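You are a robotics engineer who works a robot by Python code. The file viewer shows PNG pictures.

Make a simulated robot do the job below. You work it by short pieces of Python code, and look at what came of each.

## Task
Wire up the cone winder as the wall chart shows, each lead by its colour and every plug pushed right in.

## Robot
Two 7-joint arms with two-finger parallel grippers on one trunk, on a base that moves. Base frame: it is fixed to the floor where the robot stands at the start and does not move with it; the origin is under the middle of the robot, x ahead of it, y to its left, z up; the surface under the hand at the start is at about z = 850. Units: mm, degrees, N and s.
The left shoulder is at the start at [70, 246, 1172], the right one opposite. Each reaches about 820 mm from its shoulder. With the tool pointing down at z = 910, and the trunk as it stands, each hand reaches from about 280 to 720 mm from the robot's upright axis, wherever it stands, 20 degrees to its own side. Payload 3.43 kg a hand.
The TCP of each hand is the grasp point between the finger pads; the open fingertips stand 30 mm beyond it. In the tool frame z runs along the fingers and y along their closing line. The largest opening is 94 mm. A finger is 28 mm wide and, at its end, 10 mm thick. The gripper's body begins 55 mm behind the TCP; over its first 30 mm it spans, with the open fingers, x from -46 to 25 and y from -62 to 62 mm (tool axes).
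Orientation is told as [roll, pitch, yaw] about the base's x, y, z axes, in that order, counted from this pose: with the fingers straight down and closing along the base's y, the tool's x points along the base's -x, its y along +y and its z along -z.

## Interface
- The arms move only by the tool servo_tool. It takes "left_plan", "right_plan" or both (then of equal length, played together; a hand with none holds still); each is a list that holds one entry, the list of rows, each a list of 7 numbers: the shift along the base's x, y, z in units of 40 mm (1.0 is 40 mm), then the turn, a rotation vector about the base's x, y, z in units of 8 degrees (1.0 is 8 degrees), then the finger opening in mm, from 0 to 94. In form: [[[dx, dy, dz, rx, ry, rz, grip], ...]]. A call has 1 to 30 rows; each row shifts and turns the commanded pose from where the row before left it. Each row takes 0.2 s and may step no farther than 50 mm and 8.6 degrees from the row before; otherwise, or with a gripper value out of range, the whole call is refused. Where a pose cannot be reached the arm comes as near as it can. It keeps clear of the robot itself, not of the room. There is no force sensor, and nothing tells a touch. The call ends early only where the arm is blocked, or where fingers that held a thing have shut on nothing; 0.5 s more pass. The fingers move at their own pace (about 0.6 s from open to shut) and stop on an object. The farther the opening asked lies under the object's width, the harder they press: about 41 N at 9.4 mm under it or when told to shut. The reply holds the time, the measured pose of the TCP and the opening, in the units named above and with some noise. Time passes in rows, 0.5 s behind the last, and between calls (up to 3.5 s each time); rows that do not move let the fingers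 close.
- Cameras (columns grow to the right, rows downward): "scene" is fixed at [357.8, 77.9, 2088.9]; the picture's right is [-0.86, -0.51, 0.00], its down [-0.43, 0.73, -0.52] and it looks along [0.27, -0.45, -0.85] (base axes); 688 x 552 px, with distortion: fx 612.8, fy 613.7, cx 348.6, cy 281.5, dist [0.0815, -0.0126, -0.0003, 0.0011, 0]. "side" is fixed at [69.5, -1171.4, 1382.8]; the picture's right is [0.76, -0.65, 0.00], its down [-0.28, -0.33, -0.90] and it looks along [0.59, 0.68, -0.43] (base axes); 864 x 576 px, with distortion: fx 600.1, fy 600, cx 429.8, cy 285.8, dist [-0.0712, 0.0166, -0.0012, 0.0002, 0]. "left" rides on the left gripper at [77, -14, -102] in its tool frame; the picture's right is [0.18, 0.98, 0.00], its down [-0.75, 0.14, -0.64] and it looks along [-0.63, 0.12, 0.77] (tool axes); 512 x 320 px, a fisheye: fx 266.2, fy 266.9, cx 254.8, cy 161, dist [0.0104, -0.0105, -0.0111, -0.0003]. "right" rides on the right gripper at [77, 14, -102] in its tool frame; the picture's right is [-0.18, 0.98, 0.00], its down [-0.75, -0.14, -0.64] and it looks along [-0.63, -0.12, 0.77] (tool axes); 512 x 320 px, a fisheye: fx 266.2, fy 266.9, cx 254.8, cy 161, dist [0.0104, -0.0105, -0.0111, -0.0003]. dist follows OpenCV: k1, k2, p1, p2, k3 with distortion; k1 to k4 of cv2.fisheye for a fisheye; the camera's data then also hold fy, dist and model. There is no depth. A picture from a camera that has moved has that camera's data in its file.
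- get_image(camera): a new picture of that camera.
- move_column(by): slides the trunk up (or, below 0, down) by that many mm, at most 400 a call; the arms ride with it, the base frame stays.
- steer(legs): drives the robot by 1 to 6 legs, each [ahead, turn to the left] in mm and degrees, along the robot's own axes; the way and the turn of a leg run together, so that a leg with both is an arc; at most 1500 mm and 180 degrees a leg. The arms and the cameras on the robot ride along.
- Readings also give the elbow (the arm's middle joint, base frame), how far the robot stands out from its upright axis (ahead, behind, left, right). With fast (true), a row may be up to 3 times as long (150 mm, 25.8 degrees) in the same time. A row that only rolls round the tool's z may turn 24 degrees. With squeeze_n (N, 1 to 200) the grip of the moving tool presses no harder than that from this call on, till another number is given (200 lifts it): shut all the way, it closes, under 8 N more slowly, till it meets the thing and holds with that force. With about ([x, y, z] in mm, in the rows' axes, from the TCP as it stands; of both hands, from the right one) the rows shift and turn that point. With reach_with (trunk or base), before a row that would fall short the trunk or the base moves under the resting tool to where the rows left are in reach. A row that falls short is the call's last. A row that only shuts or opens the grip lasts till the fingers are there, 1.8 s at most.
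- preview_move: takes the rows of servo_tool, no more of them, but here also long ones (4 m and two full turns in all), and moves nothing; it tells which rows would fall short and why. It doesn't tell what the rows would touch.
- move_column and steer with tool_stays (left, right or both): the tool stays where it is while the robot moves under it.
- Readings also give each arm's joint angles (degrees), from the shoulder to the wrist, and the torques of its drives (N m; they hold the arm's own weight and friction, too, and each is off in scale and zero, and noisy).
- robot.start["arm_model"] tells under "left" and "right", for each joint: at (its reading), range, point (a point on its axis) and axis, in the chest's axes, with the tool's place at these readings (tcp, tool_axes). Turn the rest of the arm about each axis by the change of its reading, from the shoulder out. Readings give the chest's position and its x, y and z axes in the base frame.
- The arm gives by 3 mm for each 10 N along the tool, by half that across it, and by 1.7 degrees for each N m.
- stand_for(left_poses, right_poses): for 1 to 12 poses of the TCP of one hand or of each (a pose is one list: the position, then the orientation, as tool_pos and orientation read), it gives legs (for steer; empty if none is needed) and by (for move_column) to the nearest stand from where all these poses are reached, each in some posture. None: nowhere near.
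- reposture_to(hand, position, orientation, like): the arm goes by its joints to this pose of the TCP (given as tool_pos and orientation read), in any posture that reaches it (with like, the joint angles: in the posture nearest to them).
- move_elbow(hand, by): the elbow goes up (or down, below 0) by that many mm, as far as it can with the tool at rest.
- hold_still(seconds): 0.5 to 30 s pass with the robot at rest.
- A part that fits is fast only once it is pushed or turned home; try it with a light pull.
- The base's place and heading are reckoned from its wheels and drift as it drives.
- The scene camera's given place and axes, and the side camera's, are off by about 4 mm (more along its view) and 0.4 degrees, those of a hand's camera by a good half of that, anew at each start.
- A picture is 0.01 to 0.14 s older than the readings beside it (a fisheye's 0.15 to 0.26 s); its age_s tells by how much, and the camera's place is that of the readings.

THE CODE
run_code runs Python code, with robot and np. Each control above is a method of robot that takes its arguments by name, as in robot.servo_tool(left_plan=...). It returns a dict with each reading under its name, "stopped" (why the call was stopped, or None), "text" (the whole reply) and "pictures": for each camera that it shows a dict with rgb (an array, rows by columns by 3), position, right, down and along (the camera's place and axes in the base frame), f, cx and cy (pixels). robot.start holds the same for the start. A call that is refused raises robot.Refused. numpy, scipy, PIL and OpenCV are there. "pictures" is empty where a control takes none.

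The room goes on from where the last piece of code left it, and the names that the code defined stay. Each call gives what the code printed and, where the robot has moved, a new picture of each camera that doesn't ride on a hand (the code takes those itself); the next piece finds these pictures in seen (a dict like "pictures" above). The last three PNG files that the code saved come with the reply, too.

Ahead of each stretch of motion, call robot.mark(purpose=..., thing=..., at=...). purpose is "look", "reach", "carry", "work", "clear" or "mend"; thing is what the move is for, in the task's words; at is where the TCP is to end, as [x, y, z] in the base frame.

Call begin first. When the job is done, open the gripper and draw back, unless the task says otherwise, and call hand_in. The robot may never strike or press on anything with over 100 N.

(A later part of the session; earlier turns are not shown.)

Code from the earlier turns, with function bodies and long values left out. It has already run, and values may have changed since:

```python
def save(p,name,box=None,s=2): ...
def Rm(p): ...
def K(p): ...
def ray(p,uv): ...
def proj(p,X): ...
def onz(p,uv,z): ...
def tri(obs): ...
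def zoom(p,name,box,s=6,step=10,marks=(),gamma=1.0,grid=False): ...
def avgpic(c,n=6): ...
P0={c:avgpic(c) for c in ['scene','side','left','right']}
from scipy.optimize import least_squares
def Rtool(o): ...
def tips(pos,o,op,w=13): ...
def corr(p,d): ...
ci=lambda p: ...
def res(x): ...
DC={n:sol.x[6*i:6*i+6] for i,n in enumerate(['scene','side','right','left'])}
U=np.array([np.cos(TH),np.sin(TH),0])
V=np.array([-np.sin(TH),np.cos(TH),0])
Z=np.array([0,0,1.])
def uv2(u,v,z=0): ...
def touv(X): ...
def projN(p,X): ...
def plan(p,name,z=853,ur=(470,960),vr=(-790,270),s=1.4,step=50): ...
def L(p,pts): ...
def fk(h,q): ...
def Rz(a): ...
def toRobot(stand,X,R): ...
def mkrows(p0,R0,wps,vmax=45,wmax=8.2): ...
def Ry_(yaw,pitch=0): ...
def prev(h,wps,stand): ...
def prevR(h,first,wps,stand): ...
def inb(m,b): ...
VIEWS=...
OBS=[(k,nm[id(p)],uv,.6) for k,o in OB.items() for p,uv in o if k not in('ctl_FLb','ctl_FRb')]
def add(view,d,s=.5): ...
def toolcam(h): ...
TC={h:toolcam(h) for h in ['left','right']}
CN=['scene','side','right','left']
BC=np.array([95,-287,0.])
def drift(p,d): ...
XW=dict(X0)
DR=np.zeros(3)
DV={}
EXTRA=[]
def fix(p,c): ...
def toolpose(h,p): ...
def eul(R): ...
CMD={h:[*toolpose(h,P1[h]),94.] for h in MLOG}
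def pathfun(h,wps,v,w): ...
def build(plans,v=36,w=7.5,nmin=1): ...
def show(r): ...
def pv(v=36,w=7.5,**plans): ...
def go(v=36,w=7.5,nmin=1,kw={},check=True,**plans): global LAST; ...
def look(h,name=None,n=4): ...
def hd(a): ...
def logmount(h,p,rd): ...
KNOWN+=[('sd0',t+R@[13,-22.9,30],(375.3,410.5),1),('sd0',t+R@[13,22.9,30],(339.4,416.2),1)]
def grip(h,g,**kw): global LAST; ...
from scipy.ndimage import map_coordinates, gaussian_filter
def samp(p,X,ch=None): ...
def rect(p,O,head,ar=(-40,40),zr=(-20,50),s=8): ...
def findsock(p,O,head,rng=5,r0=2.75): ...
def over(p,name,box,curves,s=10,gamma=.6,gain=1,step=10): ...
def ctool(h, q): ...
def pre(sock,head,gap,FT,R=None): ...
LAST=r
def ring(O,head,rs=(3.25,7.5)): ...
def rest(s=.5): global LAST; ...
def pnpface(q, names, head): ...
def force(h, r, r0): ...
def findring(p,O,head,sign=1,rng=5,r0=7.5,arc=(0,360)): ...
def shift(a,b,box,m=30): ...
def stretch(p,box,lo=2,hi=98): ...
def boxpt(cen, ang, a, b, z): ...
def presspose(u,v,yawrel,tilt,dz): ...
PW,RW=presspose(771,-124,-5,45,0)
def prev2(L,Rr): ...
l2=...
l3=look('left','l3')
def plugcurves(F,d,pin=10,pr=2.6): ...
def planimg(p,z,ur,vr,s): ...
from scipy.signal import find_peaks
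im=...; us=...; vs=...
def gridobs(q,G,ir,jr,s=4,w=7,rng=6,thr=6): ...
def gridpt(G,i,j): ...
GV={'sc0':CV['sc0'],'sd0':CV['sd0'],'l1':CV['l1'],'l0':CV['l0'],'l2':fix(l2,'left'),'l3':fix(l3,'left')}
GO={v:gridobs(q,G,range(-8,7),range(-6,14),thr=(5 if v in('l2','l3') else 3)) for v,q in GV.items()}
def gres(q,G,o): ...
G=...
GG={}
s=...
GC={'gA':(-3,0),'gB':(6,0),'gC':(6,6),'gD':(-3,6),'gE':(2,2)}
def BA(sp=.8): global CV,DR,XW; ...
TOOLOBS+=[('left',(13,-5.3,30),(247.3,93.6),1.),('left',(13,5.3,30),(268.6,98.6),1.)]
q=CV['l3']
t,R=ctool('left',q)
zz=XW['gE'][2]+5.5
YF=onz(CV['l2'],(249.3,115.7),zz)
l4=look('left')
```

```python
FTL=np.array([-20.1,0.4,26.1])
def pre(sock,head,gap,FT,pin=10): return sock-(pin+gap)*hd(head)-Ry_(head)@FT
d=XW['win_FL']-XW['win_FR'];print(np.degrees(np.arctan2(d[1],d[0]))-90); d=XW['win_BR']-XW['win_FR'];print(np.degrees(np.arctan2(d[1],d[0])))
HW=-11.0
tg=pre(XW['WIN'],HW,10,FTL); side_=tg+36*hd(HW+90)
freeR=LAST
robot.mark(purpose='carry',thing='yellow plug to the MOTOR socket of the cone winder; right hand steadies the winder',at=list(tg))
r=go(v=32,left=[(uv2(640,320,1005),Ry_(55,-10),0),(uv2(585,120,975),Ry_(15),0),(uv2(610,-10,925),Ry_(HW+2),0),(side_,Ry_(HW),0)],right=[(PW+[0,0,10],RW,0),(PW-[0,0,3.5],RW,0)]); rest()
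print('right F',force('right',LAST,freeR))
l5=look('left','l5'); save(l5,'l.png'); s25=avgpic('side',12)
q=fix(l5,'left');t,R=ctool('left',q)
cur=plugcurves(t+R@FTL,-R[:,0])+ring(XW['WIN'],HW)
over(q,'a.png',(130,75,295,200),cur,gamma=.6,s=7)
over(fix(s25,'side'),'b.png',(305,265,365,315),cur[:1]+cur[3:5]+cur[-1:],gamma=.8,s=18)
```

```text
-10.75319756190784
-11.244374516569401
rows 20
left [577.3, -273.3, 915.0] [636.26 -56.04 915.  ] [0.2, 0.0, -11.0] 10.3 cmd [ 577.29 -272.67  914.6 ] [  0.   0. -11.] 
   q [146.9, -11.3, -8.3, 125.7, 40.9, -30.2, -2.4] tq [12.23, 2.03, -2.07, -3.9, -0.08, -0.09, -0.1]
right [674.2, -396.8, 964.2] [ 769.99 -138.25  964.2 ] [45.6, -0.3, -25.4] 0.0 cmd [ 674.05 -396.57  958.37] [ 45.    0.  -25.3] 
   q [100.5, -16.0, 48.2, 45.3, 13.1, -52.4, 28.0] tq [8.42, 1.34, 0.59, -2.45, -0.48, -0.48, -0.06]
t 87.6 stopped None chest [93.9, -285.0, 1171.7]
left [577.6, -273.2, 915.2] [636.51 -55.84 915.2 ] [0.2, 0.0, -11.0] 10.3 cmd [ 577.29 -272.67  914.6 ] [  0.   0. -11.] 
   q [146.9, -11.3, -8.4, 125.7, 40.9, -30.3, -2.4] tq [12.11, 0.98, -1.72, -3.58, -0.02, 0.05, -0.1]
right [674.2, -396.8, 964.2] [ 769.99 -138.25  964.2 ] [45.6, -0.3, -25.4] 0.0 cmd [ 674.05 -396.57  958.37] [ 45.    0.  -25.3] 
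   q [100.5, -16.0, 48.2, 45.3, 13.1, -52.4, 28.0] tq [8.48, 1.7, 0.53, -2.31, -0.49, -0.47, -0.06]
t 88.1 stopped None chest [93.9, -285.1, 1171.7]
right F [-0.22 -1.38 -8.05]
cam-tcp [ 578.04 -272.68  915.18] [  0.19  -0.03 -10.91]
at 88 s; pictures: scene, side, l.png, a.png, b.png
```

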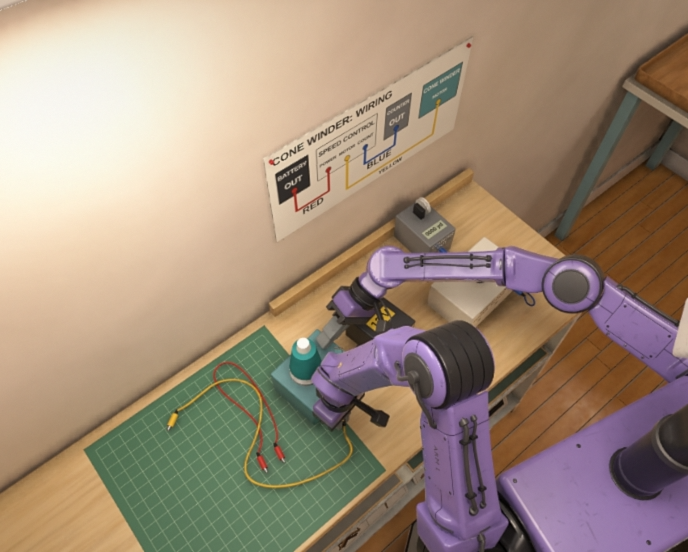

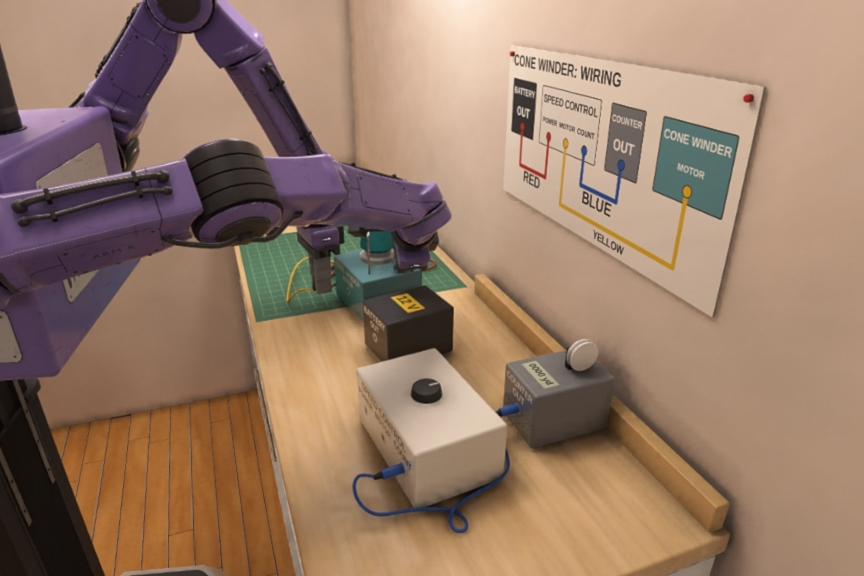

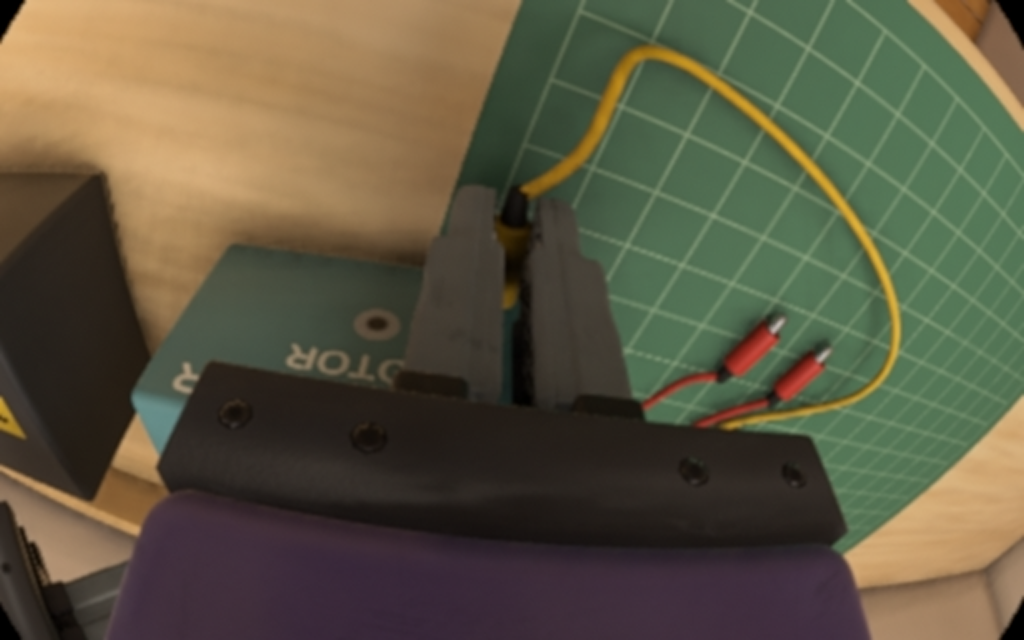

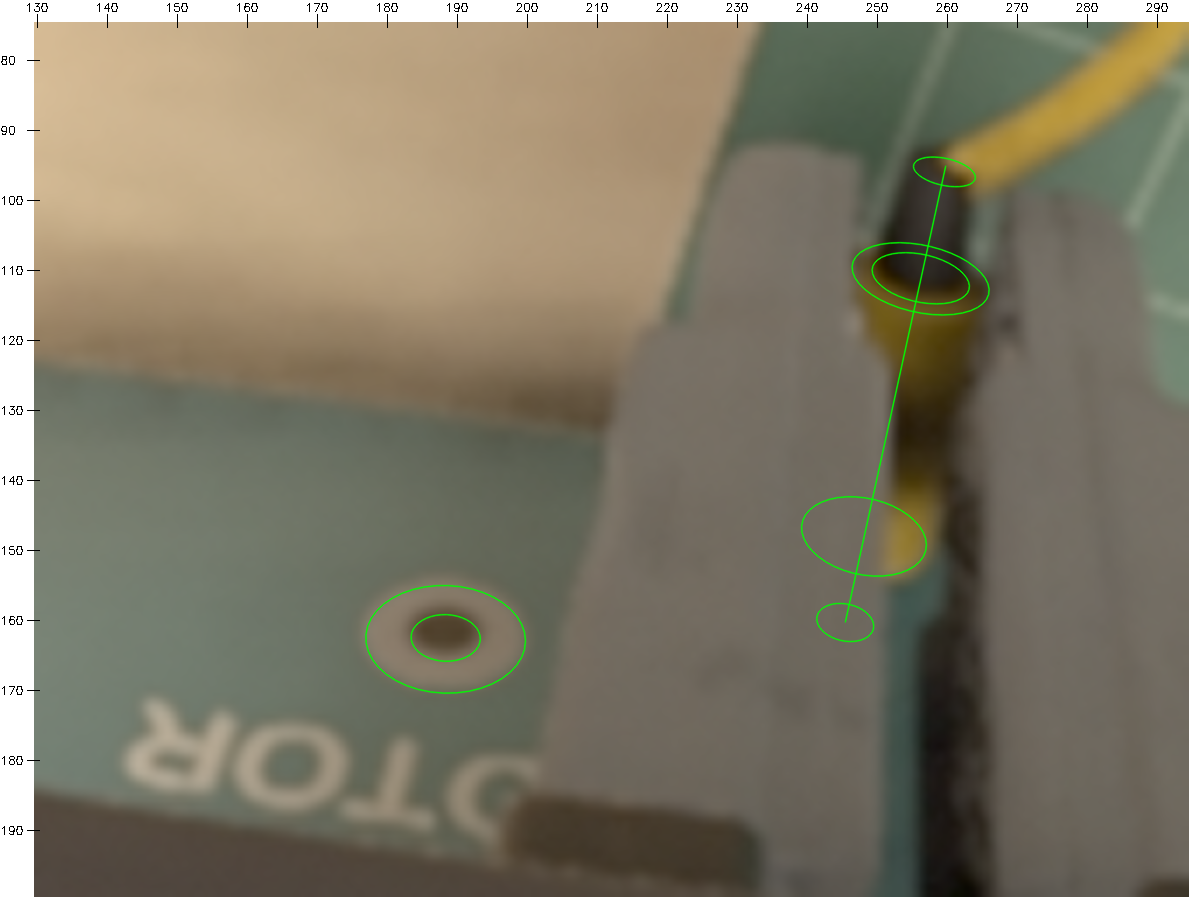

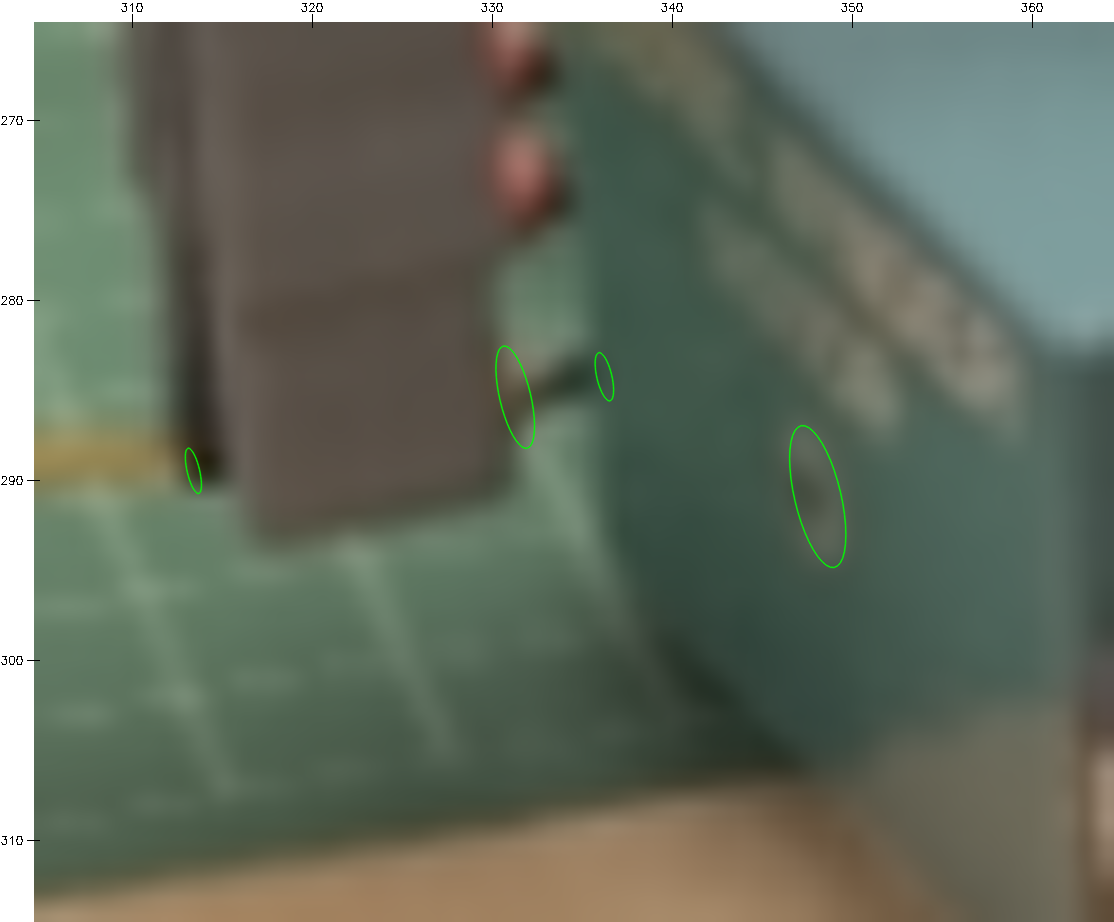

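```python
def gridpose(q,thr=5):
    # camera pose from the mat's grid alone, in the frame of the present fit
    s=least_squares(lambda g:(np.array([gridpt(g,*ij)-XW[k] for k,ij in GC.items()])).ravel(),G);g=s.x
    o=gridobs(q,g,range(-9,7),range(-7,9),thr=thr)
    s=least_squares(lambda x:np.r_[gres(corr(q,x),g,o),x*[.05,.05,.05,1,1,1]],np.zeros(6),loss='soft_l1',f_scale=.3)
    print('grid',len(o),s.x,np.median(abs(s.fun)).round(2));return corr(q,s.x),g,o
qg,g_,o=gridpose(fix(l5,'left')); t,R=ctool('left',qg);print(t,eul(R))
qg3,_,_=gridpose(fix(l3,'left')); t3,R3=ctool('left',qg3);print(t3,eul(R3),t3[2]-g_[2]-5.5,g_)
uv=findring(qg,XW['WIN'],HW,sign=[1,-.5,0]); uvh=findsock(qg,XW['WIN'],HW,r0=3.)
Xs=onz(qg,uv,XW['WIN'][2]);print(Xs,XW['WIN'],R.T@(Xs-t)-FTL)
print(tri([(qg,uv),(CV['sd0'],(347.9,290.8))]),tri([(qg,uv),(CV['r21'],(510.5,226))]))
a=np.hstack([np.asarray(p['rgb'])[85:165,235:280] for p in(l3,l4,l5)]);save(np.clip(255*(a/255)**.6*1.2,0,255),'a.png',s=10)
print('winder',shift(P0['side'],s25,(335,268,400,296),5))
```

```text
grid 35 [-0.05 -0.15 -0.64  0.04  0.08  0.01] 0.05
[ 577.58 -272.93  915.63] [  0.13  -0.08 -10.95]
grid 34 [-0.71  0.52 -0.91  0.16  0.    0.08] 0.07
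[ 829.97 -120.26  880.98] [ 0.09 -0.1  80.87] 26.028401706977547 [740.95 122.7  849.46  24.11  25.28   0.52]
ring offset [ 0.79 -0.55] 29.3 [188.01 161.76]
sock offset [ 0.81 -0.85] 37.4 [188.06 161.46]
[ 609.24 -315.85  888.5 ] [ 609.86 -315.26  888.5 ] [-19.1  -36.58   1.  ]
(array([ 609.13, -315.76,  888.91]), [0.2, 0.2]) (array([ 608.59, -315.55,  888.86]), [0.3, 0.3])
winder (array([0.28, 0.31]), 0.858)
at 88 s; pictures: a.png
```

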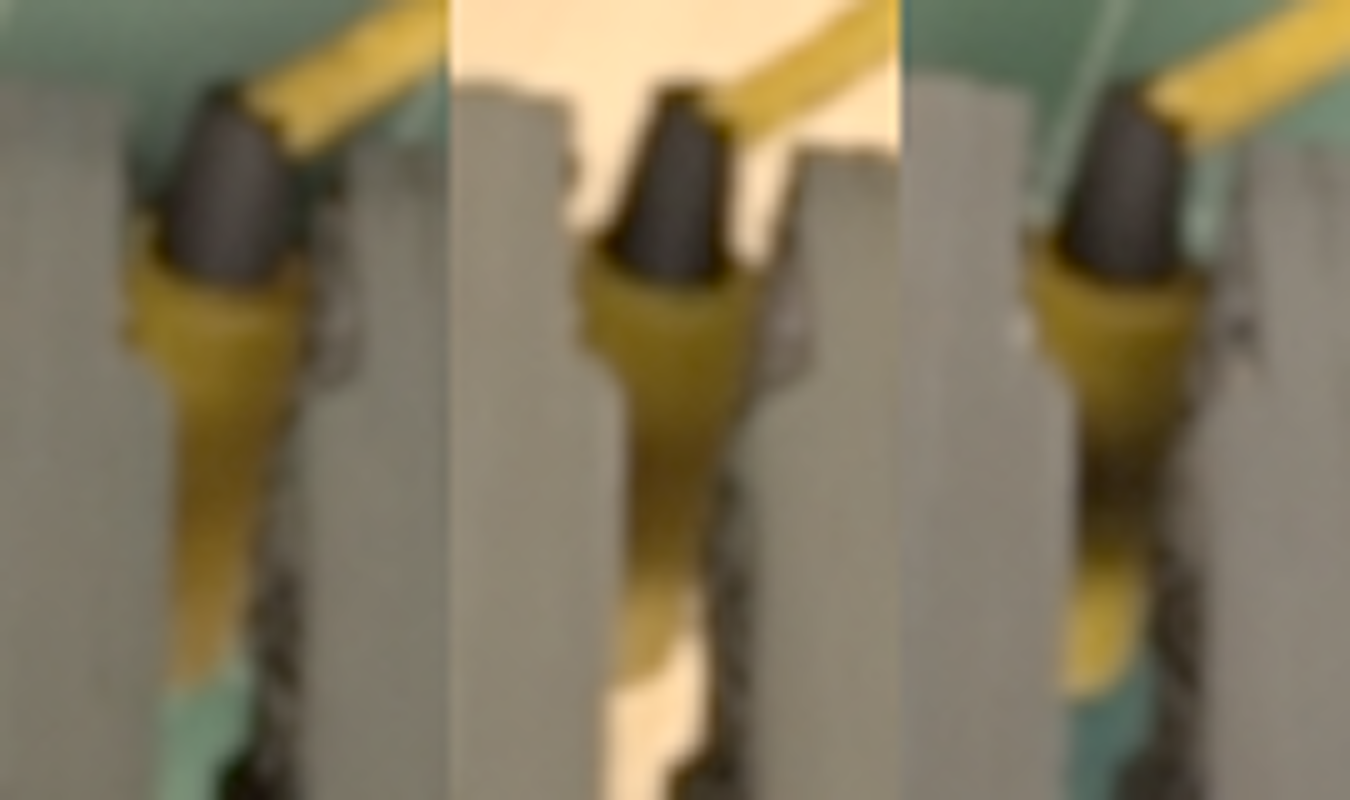

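```python
WINX=onz(qg,uv,888.7)
c=CMD['left'][0].copy()
r=go(v=10,left=[(c+R@[-4,-36.6,0.8],Ry_(HW),0)]); rest()
l6=look('left','l6'); s26=avgpic('side',12)
q6,_,_=gridpose(fix(l6,'left')); t,R=ctool('left',q6);print(t,eul(R),R.T@(WINX-t)-FTL)
def regface(qa,qb,O,head,ar,zr,s=5):
    A={'rgb':rect(qa,O,head,(ar[0]-8,ar[1]+8),(zr[0]-8,zr[1]+8),s)};B={'rgb':rect(qb,O,head,(ar[0]-8,ar[1]+8),(zr[0]-8,zr[1]+8),s)}
    H,W_=A['rgb'].shape[:2]; d,sc_=shift(A,B,(8*s,8*s,W_-8*s,H-8*s),8*s)
    C=O+np.mean(ar)*hd(head-90)+np.mean(zr)*Z; uv=proj(qb,C+d[0]/s*hd(head-90)-d[1]/s*Z); D=onz(qb,uv,C[2])-C
    print('face moved (along,right)',round(D@hd(head),2),round(D@hd(head-90),2),sc_); return D
regface(qg,q6,WINX,HW,(52,76),(-40,-20))
cur=plugcurves(t+R@FTL,-R[:,0])+ring(WINX,HW)
over(q6,'a.png',(130,75,330,200),cur,gamma=.6,s=6)
over(fix(s26,'side'),'b.png',(315,270,365,310),cur[:1]+cur[3:5]+cur[-1:],gamma=.7,s=20)
```

```text
rows 4
left [574.6, -309.4, 914.9] [646.25 -90.83 914.9 ] [0.2, 0.0, -11.0] 10.3 cmd [ 574.26 -309.36  913.73] [  0.   0. -11.] 
   q [146.0, -14.0, -4.2, 121.9, 39.1, -32.1, 5.9] tq [11.84, 2.29, -1.82, -4.12, -0.02, 0.08, -0.06]
right [674.2, -396.8, 964.2] [ 769.99 -138.25  964.2 ] [45.6, -0.3, -25.4] 0.0 cmd [ 674.05 -396.57  958.37] [ 45.    0.  -25.3] 
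   q [100.6, -16.0, 48.2, 45.4, 13.1, -52.4, 28.1] tq [8.25, 1.14, 0.62, -2.59, -0.48, -0.42, -0.08]
t 89.4 stopped None chest [93.9, -285.1, 1171.2]
left [574.6, -309.5, 914.9] [646.29 -90.93 914.9 ] [0.2, 0.0, -11.0] 10.3 cmd [ 574.26 -309.36  913.73] [  0.   0. -11.] 
   q [146.0, -13.9, -4.2, 121.9, 39.1, -32.0, 5.8] tq [12.82, 2.1, -2.23, -3.92, 0.0, 0.07, -0.09]
right [674.2, -396.8, 964.2] [ 769.99 -138.25  964.2 ] [45.7, -0.2, -25.4] 0.0 cmd [ 674.05 -396.57  958.37] [ 45.    0.  -25.3] 
   q [100.6, -16.0, 48.2, 45.4, 13.1, -52.4, 28.1] tq [8.58, 1.48, 0.57, -2.45, -0.48, -0.45, -0.08]
t 89.9 stopped None chest [93.9, -285.1, 1171.3]
cam-tcp [ 575.1  -310.81  914.95] [  0.14  -0.01 -11.02]
grid 35 [ 1.39 -0.23  0.68  0.03 -0.    0.08] 0.05
[ 575.43 -309.42  914.34] [  0.1   -0.06 -10.95] [-14.11  -0.29  -0.43]
face moved (along,right) 0.47 0.82 0.993
at 90 s; pictures: scene, side, a.png, b.png
```

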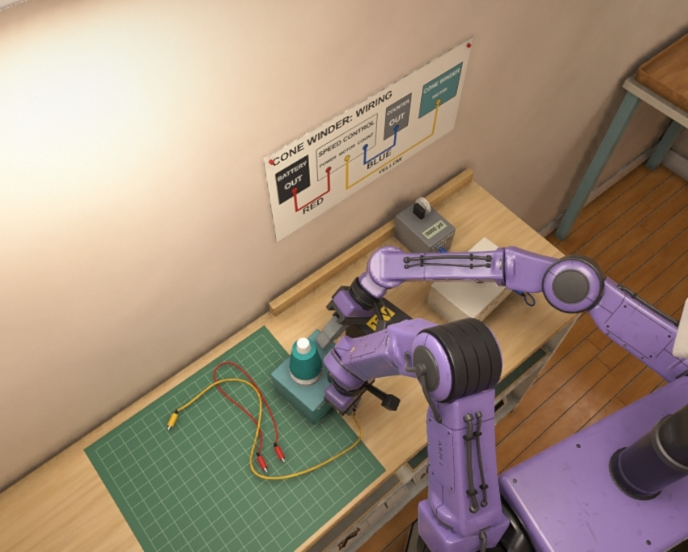

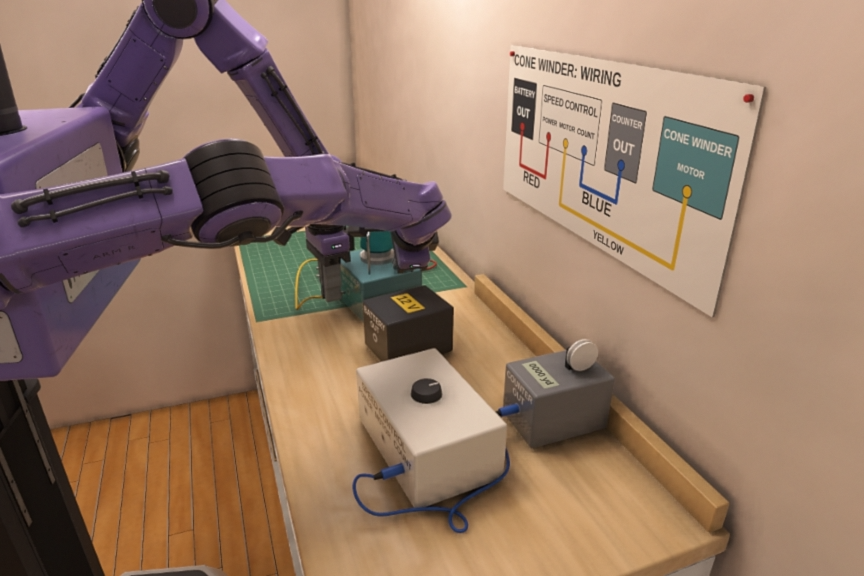

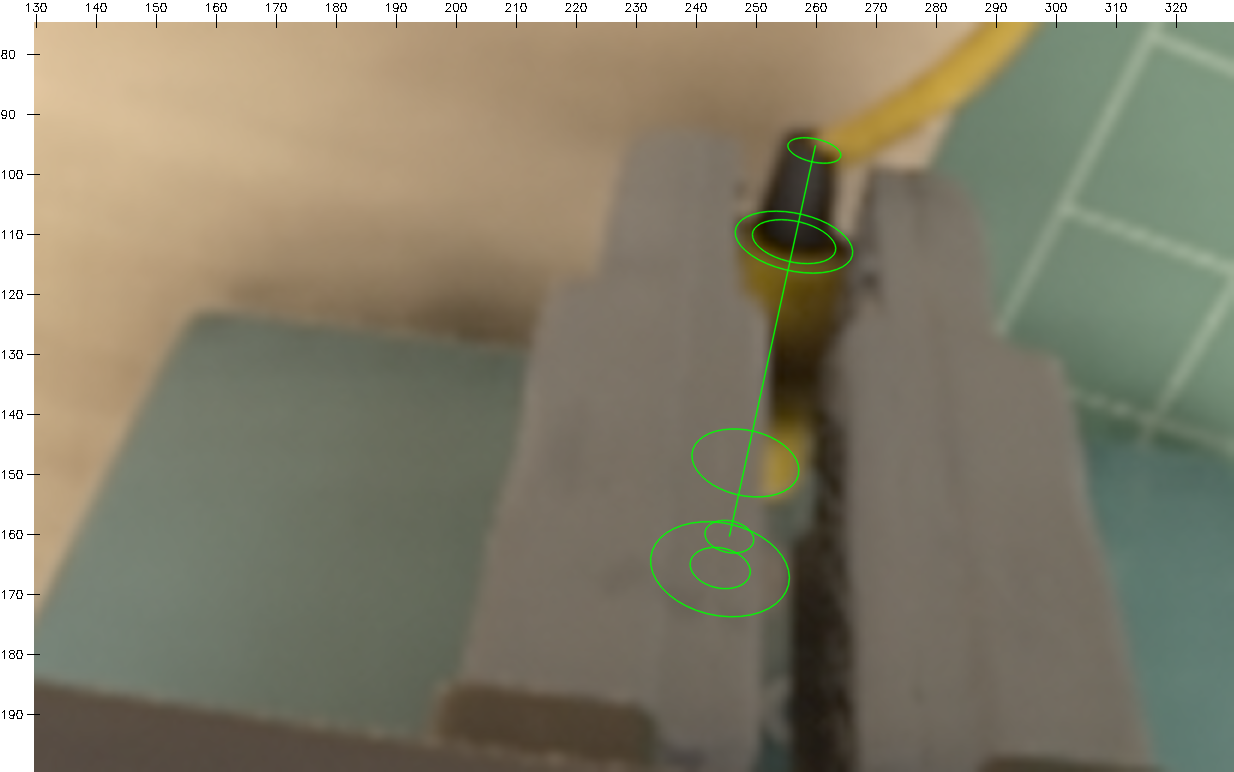

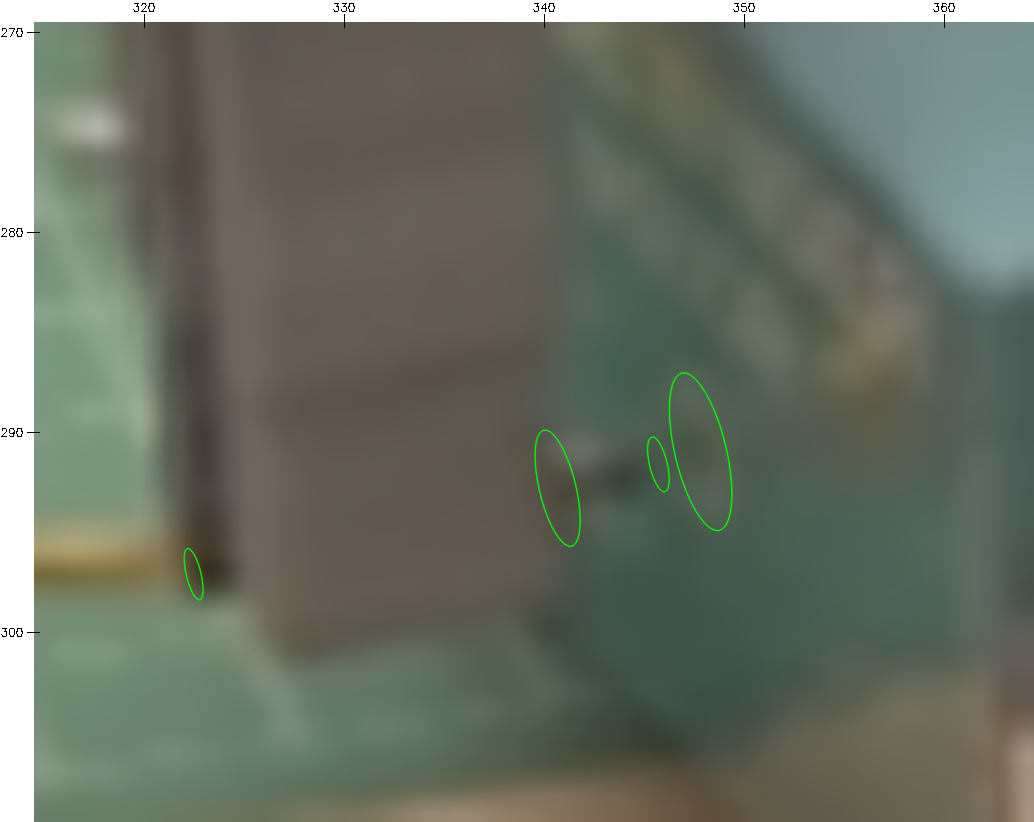

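```python
c0=CMD['left'][0].copy(); free=LAST; dw=hd(HW); lat=R@[0,-0.3,-0.2]
robot.mark(purpose='work',thing='push the yellow plug into the cone winder',at=list(c0+lat+19*dw))
r=go(v=3,left=[(c0+lat+2*dw,Ry_(HW),0),(c0+lat+19*dw,Ry_(HW),0)]); rest()
print('F',force('left',r,free),force('left',LAST,free),'right',force('right',LAST,freeR))
l7=look('left'); s27=avgpic('side',8)
q7,_,_=gridpose(fix(l7,'left')); t,R=ctool('left',q7);print(t,eul(R),R.T@(WINX-t)-FTL)
regface(q6,q7,WINX,HW,(52,76),(-40,-20))
print('plug in grip',shift(l6,l7,(249,100,264,122),4))
over(q7,'a.png',(130,75,330,200),plugcurves(t+R@FTL,-R[:,0])[:2],gamma=.6,s=6)
zoom(s27,'b.png',(310,225,400,315),gamma=.7,s=10)
```

```text
rows 7
left [589.6, -312.1, 915.1] [661.26 -88.16 915.1 ] [-0.1, 0.5, -11.0] 10.3 cmd [ 592.86 -313.28  913.93] [  0.   0. -11.] 
   q [144.1, -13.1, -5.7, 118.5, 38.6, -34.5, 6.5] tq [14.55, 2.69, -4.29, -7.6, -0.05, 1.38, -0.05]
right [674.1, -396.8, 964.2] [ 769.89 -138.29  964.2 ] [45.6, -0.3, -25.6] 0.0 cmd [ 674.05 -396.57  958.37] [ 45.    0.  -25.3] 
   q [100.5, -16.0, 48.1, 45.3, 13.1, -52.3, 28.1] tq [8.64, 1.32, 0.88, -2.28, -0.39, -0.89, -0.08]
t 91.7 stopped None chest [93.4, -285.5, 1172.4]
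left [589.8, -312.2, 915.1] [661.48 -88.19 915.1 ] [-0.1, 0.5, -11.0] 10.3 cmd [ 592.86 -313.28  913.93] [  0.   0. -11.] 
   q [144.1, -13.0, -5.7, 118.5, 38.6, -34.6, 6.4] tq [15.02, 2.44, -4.2, -7.23, 0.01, 1.45, -0.06]
right [674.1, -396.8, 964.2] [ 769.89 -138.29  964.2 ] [45.6, -0.3, -25.6] 0.0 cmd [ 674.05 -396.57  958.37] [ 45.    0.  -25.3] 
   q [100.5, -16.1, 48.2, 45.3, 13.1, -52.3, 28.1] tq [8.74, 1.34, 0.9, -2.15, -0.4, -0.77, -0.08]
t 92.2 stopped None chest [93.4, -285.5, 1172.4]
F [ 7.4   1.75 -0.22] [ 7.4   1.67 -0.31] right [-2.18 -2.28 -6.62]
cam-tcp [ 589.97 -312.96  915.17] [ -0.14   0.52 -11.12]
grid 31 [ 1.43 -0.22  0.29  0.02  0.04  0.03] 0.06
[ 590.03 -311.64  914.85] [ -0.19   0.49 -11.13] [ 0.4  -0.7  -0.12]
face moved (along,right) 0.33 -0.31 0.99
plug in grip (array([ 0.07, -0.72]), 0.96)
at 92 s; pictures: scene, side, a.png, b.png
```

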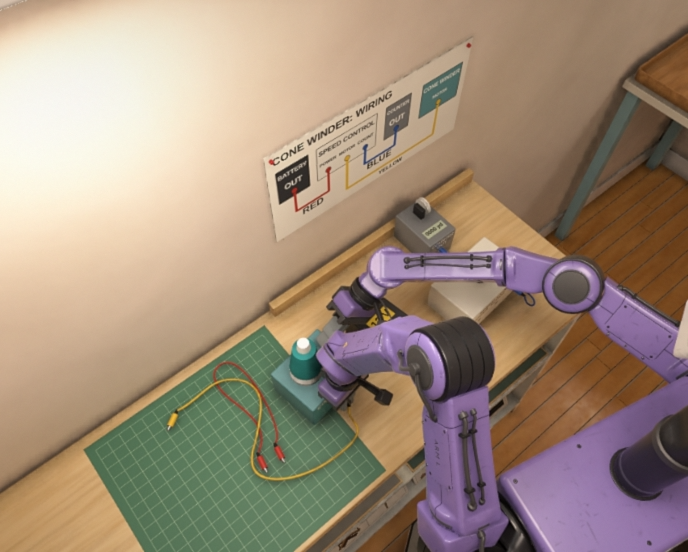

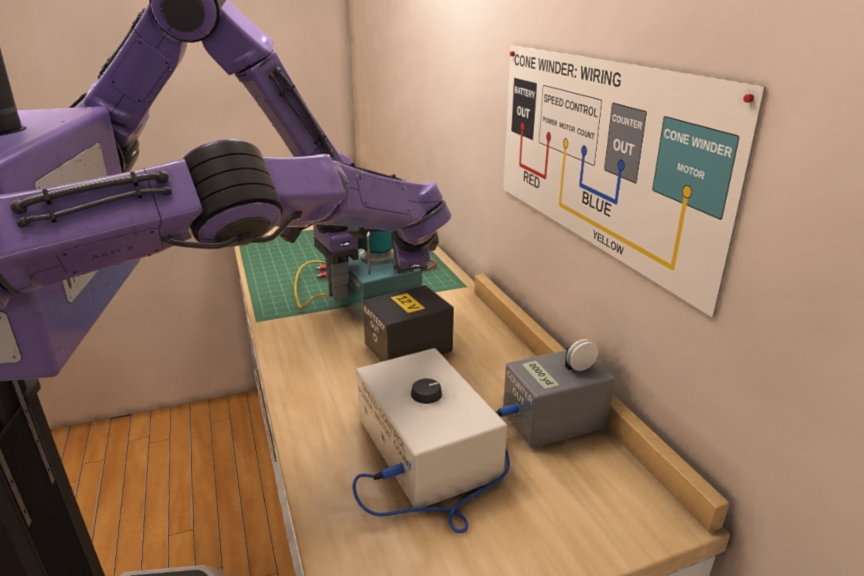

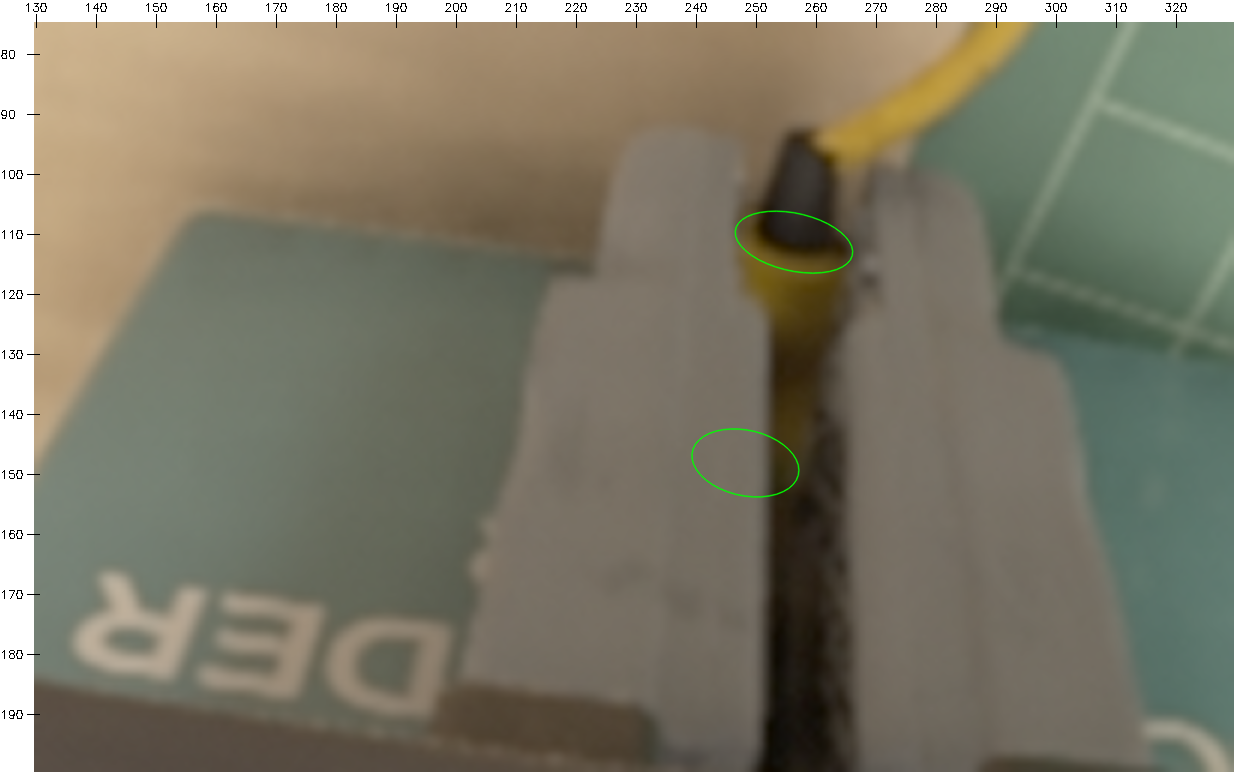

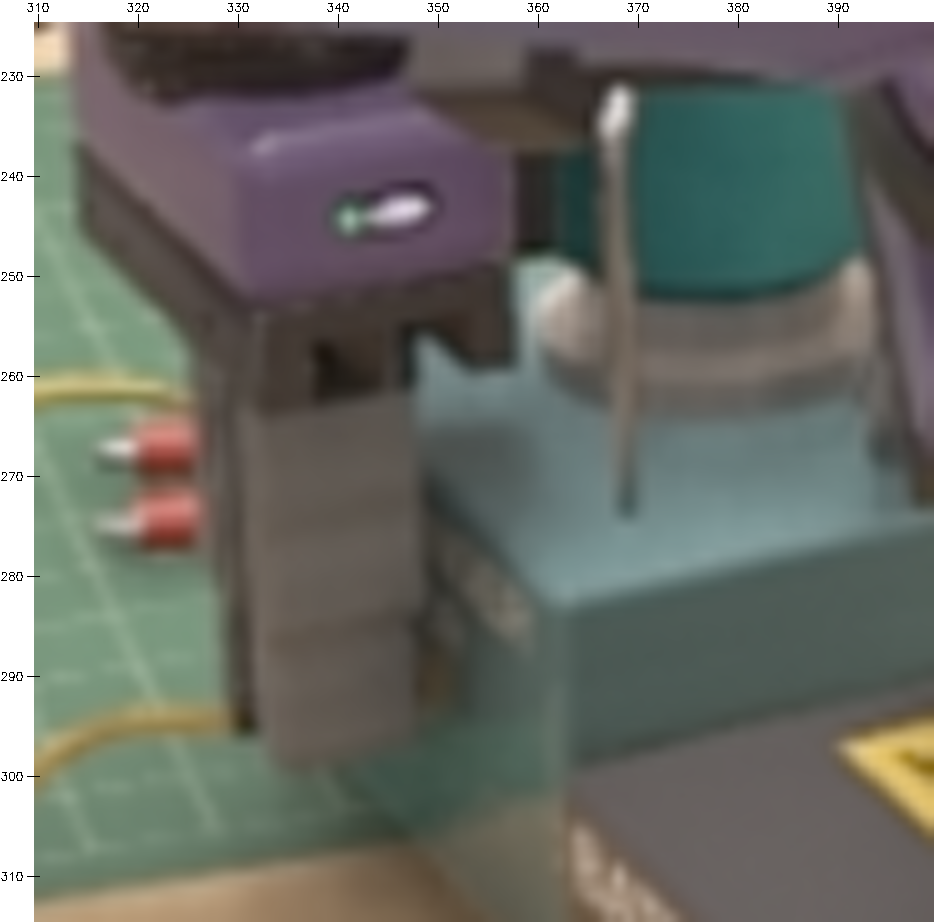

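```python
r=go(v=2.5,left=[(c0+lat+21.8*dw,Ry_(HW),0)]); rest()
print('F',force('left',LAST,free))
l8=look('left'); q8,_,_=gridpose(fix(l8,'left')); t,R=ctool('left',q8);print('pressed',R.T@(WINX-t)-FTL); regface(q7,q8,WINX,HW,(38,66),(26,44)); print('plug in grip',shift(l7,l8,(249,100,264,122),4))
robot.mark(purpose='work',thing='light pull on the yellow plug in the cone winder',at=list(c0+lat+13.7*dw))
r=go(v=3,left=[(c0+lat+13.7*dw,Ry_(HW),0)]); rest()
print('F',force('left',LAST,free))
l9=look('left'); q9,_,_=gridpose(fix(l9,'left')); t,R=ctool('left',q9);print('pulled',R.T@(WINX-t)-FTL); regface(q7,q9,WINX,HW,(38,66),(26,44)); print('plug in grip',shift(l7,l9,(249,100,264,122),4))
c28=avgpic('scene');plan(fix(c28,'scene'),'a.png',z=855,ur=(540,930),vr=(-120,280),s=3,step=20)
```

```text
rows 2
left [589.9, -312.2, 915.1] [661.57 -88.15 915.1 ] [0.0, 0.7, -11.1] 10.3 cmd [ 595.61 -313.81  913.93] [  0.   0. -11.] 
   q [143.9, -13.1, -5.8, 118.2, 38.6, -34.8, 6.6] tq [14.66, 2.6, -5.16, -9.08, -0.05, 2.2, -0.08]
right [674.1, -396.8, 964.3] [ 769.89 -138.29  964.3 ] [45.6, -0.4, -25.6] 0.0 cmd [ 674.05 -396.57  958.37] [ 45.    0.  -25.3] 
   q [100.4, -16.1, 48.1, 45.1, 13.1, -52.2, 28.0] tq [8.92, 0.88, 0.98, -1.69, -0.31, -1.07, -0.07]
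t 93.0 stopped None chest [92.8, -284.8, 1171.7]
left [589.9, -312.2, 915.1] [661.57 -88.15 915.1 ] [0.0, 0.7, -11.1] 10.3 cmd [ 595.61 -313.81  913.93] [  0.   0. -11.] 
   q [143.8, -12.9, -5.8, 118.2, 38.6, -34.9, 6.6] tq [15.12, 2.39, -5.38, -8.93, -0.11, 2.46, -0.08]
right [674.0, -396.8, 964.2] [ 769.8  -138.32  964.2 ] [45.6, -0.4, -25.7] 0.0 cmd [ 674.05 -396.57  958.37] [ 45.    0.  -25.3] 
   q [100.4, -16.1, 48.1, 45.1, 13.1, -52.1, 28.0] tq [9.12, 1.21, 1.12, -1.65, -0.33, -1.14, -0.11]
t 93.5 stopped None chest [92.6, -284.9, 1171.7]
F [12.74  3.41 -3.81]
cam-tcp [ 590.78 -312.07  914.38] [ -0.13   0.74 -11.13]
grid 29 [ 0.57 -0.34 -0.81  0.07  0.07  0.02] 0.05
pressed [ 0.41 -0.71 -0.14]
face moved (along,right) -0.06 -0.01 0.997
plug in grip (array([-0.17,  0.18]), 0.976)
rows 3
left [589.5, -312.2, 914.8] [661.2  -88.29 914.8 ] [-0.1, -0.2, -10.9] 10.3 cmd [ 587.65 -312.27  913.93] [  0.   0. -11.] 
   q [144.5, -13.2, -5.4, 119.3, 38.6, -33.2, 6.2] tq [12.61, 2.57, -1.16, -3.35, 0.1, -0.27, -0.19]
right [674.2, -396.8, 964.2] [ 769.99 -138.25  964.2 ] [45.6, -0.1, -25.7] 0.0 cmd [ 674.05 -396.57  958.37] [ 45.    0.  -25.3] 
   q [100.7, -15.9, 48.1, 45.7, 13.1, -52.1, 28.2] tq [8.82, 2.08, 0.52, -2.55, -0.51, -0.37, -0.2]
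t 94.6 stopped None chest [94.2, -285.1, 1172.2]
left [589.5, -312.2, 914.7] [661.2  -88.29 914.7 ] [-0.1, -0.2, -10.9] 10.3 cmd [ 587.65 -312.27  913.93] [  0.   0. -11.] 
   q [144.5, -13.2, -5.4, 119.3, 38.6, -33.1, 6.1] tq [12.5, 2.45, -1.34, -2.74, 0.05, -0.36, -0.1]
right [674.2, -396.8, 964.2] [ 769.99 -138.25  964.2 ] [45.6, -0.1, -25.6] 0.0 cmd [ 674.05 -396.57  958.37] [ 45.    0.  -25.3] 
   q [100.7, -15.9, 48.1, 45.7, 13.1, -52.1, 28.2] tq [8.49, 1.56, 0.67, -2.74, -0.51, -0.34, -0.22]
t 95.1 stopped None chest [94.2, -285.2, 1172.2]
F [-2.5  -0.94 -0.74]
cam-tcp [ 589.38 -313.05  913.49] [ -0.15  -0.17 -10.85]
grid 30 [ 1.46  0.62 -0.61  0.11  0.08 -0.03] 0.07
pulled [ 0.41 -0.59 -0.19]
face moved (along,right) -0.1 0.11 0.989
plug in grip (array([-0.33,  0.37]), 0.965)
at 95 s; pictures: scene, side, a.png
```

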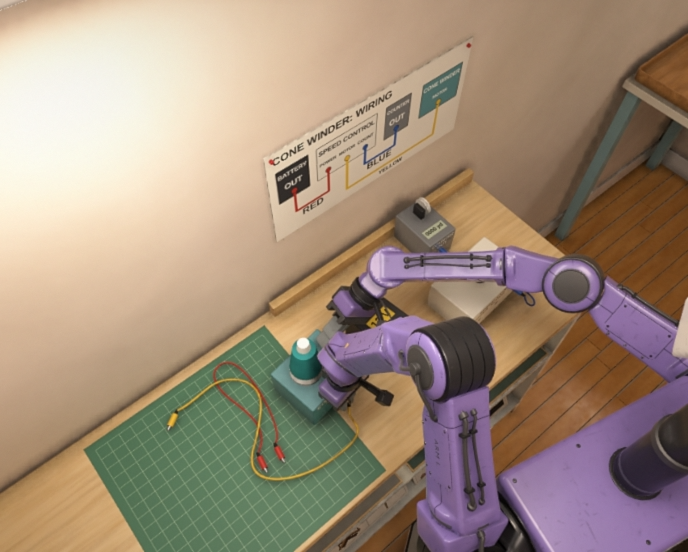

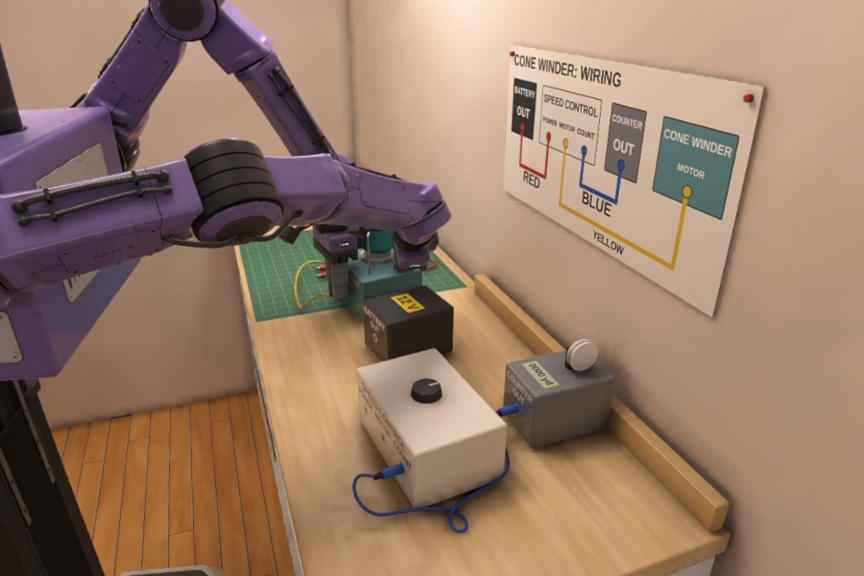

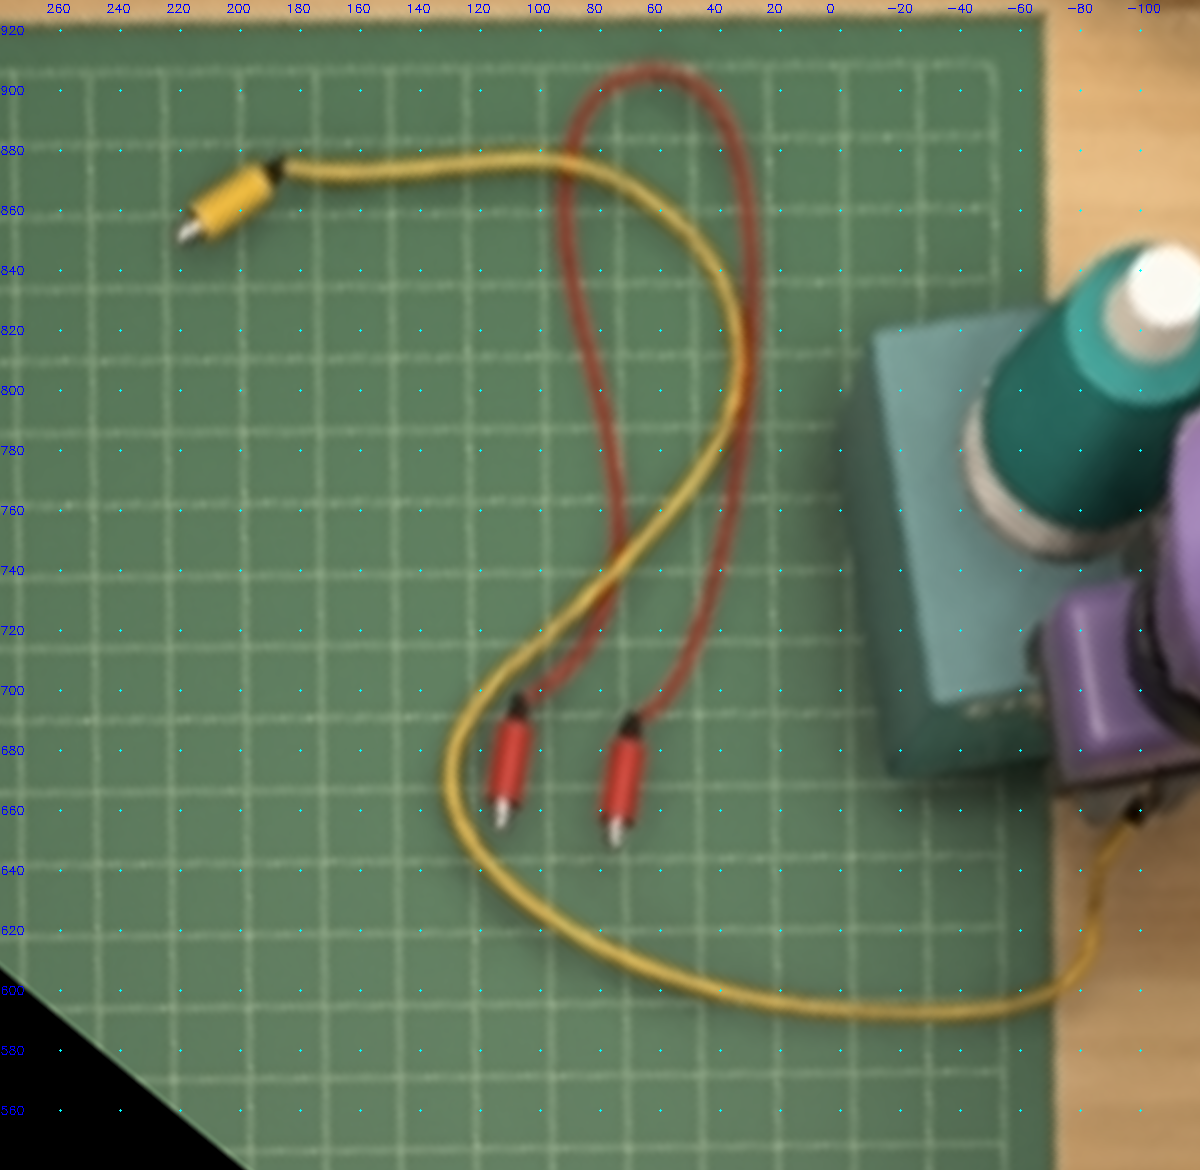

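```python
PC,RC=presspose(728,-570,0,45,0)
g=uv2(862.8,202.7,922)-6.3*hd(106)
c=CMD['left'][0].copy()
LP=[(c-14*dw+[0,0,45],Ry_(HW),34),(uv2(640,-20,995),Ry_(10),30),(uv2(740,150,1000),Ry_(70),30),(g+[0,0,40]-12*U,Ry_(102),30),(g,Ry_(106),30)]
RP=[(PW+[0,0,35]-12*V,RW,0),((PW+PC)/2+[0,0,50],RC,0),(PC+[0,0,30],RC,0)]
XW['MOTOR3']=boxpt((688.2,-493.3),6,-59.5,0,888.5);XW['POWER3']=boxpt((688.2,-493.3),6,-59.5,60,888.5);HC=-14.3
print(pv(left=LP,right=RP))
tx=prev2([LP[1],LP[-1],(g-[0,0,41],Ry_(106),0),(uv2(760,260,1020),Ry_(80),0),(uv2(600,150,1020),Ry_(40),0),(uv2(600,-60,1000),Ry_(0),0),(uv2(570,-300,950),Ry_(HC),0),(pre(XW['MOTOR3'],HC,8,FTL),Ry_(HC),0),(pre(XW['MOTOR3'],HC,-18,FTL),Ry_(HC),0)],[RP[0],RP[2]]+[RP[2]]*4+[(PC,RC,0)]*3)
print(tx)
if 'every row' in tx:
    robot.mark(purpose='clear',thing='yellow plug in the cone winder',at=list(LP[0][0]))
    grip('left',34)
    robot.mark(purpose='reach',thing='yellow lead, second plug (left hand); right hand goes to steady the speed control',at=[g[0],g[1],881])
    r=go(left=LP,right=RP); rest()
    l10=look('left','l10'); save(l10,'l.png'); q,_,_=gridpose(fix(l10,'left')); t,R=ctool('left',q);print(t,eul(R))
    over(q,'a.png',(200,55,320,160),plugcurves(uv2(862.8,202.7,855)+13*hd(106),hd(106)),gamma=.8,s=9)
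    zoom(avgpic('side'),'b.png',(290,260,380,320),gamma=.7,s=10)
```

```text
every row is in reach
every row is in reach
left [587.5, -311.6, 913.6] [659.11 -88.42 913.6 ] [-0.1, -0.3, -10.9] 34.7 cmd [ 587.65 -312.27  913.93] [  0.   0. -11.] 
   q [144.6, -13.2, -5.3, 119.6, 38.6, -32.8, 6.0] tq [12.78, 1.59, -2.04, -3.94, -0.01, 0.15, -0.11]
right [674.2, -396.8, 964.2] [ 769.99 -138.25  964.2 ] [45.6, -0.2, -25.6] 0.0 cmd [ 674.05 -396.57  958.37] [ 45.    0.  -25.3] 
   q [100.6, -16.0, 48.1, 45.6, 13.1, -52.2, 28.2] tq [8.8, 1.78, 0.63, -2.19, -0.48, -0.4, -0.15]
t 95.7 stopped None chest [93.9, -285.1, 1172.2]
rows 18
left [881.2, -115.3, 922.1] [866.47 197.58 922.1 ] [-0.1, 0.0, 106.1] 31.8 cmd [ 881.27 -115.28  922.  ] [  0.   0. 106.] 
   q [106.3, 19.0, -36.6, 45.5, 55.0, -78.0, 116.8] tq [18.06, -2.4, -3.1, -6.51, -0.05, 0.13, -0.1]
right [479.9, -800.1, 992.5] [ 727.68 -583.91  992.5 ] [44.9, 0.0, -20.4] 0.0 cmd [ 480.12 -800.43  991.87] [ 45.    0.  -20.3] 
   q [108.1, 36.2, 44.3, 59.8, 15.3, -90.3, 11.7] tq [12.56, -2.46, 4.61, -3.36, 0.62, 0.03, -0.03]
t 100.9 stopped None chest [94.9, -286.1, 1173.9]
left [881.3, -115.4, 921.9] [866.6  197.52 921.9 ] [-0.1, 0.0, 106.1] 31.8 cmd [ 881.27 -115.28  922.  ] [  0.   0. 106.] 
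   q [106.2, 19.0, -36.6, 45.4, 55.0, -78.0, 116.9] tq [16.87, -1.49, -2.88, -6.26, 0.1, 0.02, -0.04]
right [479.9, -800.1, 992.4] [ 727.68 -583.91  992.4 ] [44.9, 0.0, -20.4] 0.0 cmd [ 480.12 -800.43  991.87] [ 45.    0.  -20.3] 
   q [108.1, 36.2, 44.3, 59.8, 15.3, -90.3, 11.7] tq [12.82, -1.95, 4.5, -3.29, 0.62, 0.01, -0.03]
t 101.4 stopped None chest [94.9, -286.1, 1173.9]
cam-tcp [ 882.16 -116.92  922.34] [ -0.26  -0.01 106.07]
grid 30 [-0.72 -0.25 -0.95  0.14  0.03 -0.03] 0.09
[ 883.1  -117.06  923.1 ] [ -0.24  -0.14 106.03]
at 101 s; pictures: scene, side, l.png, a.png, b.png
```

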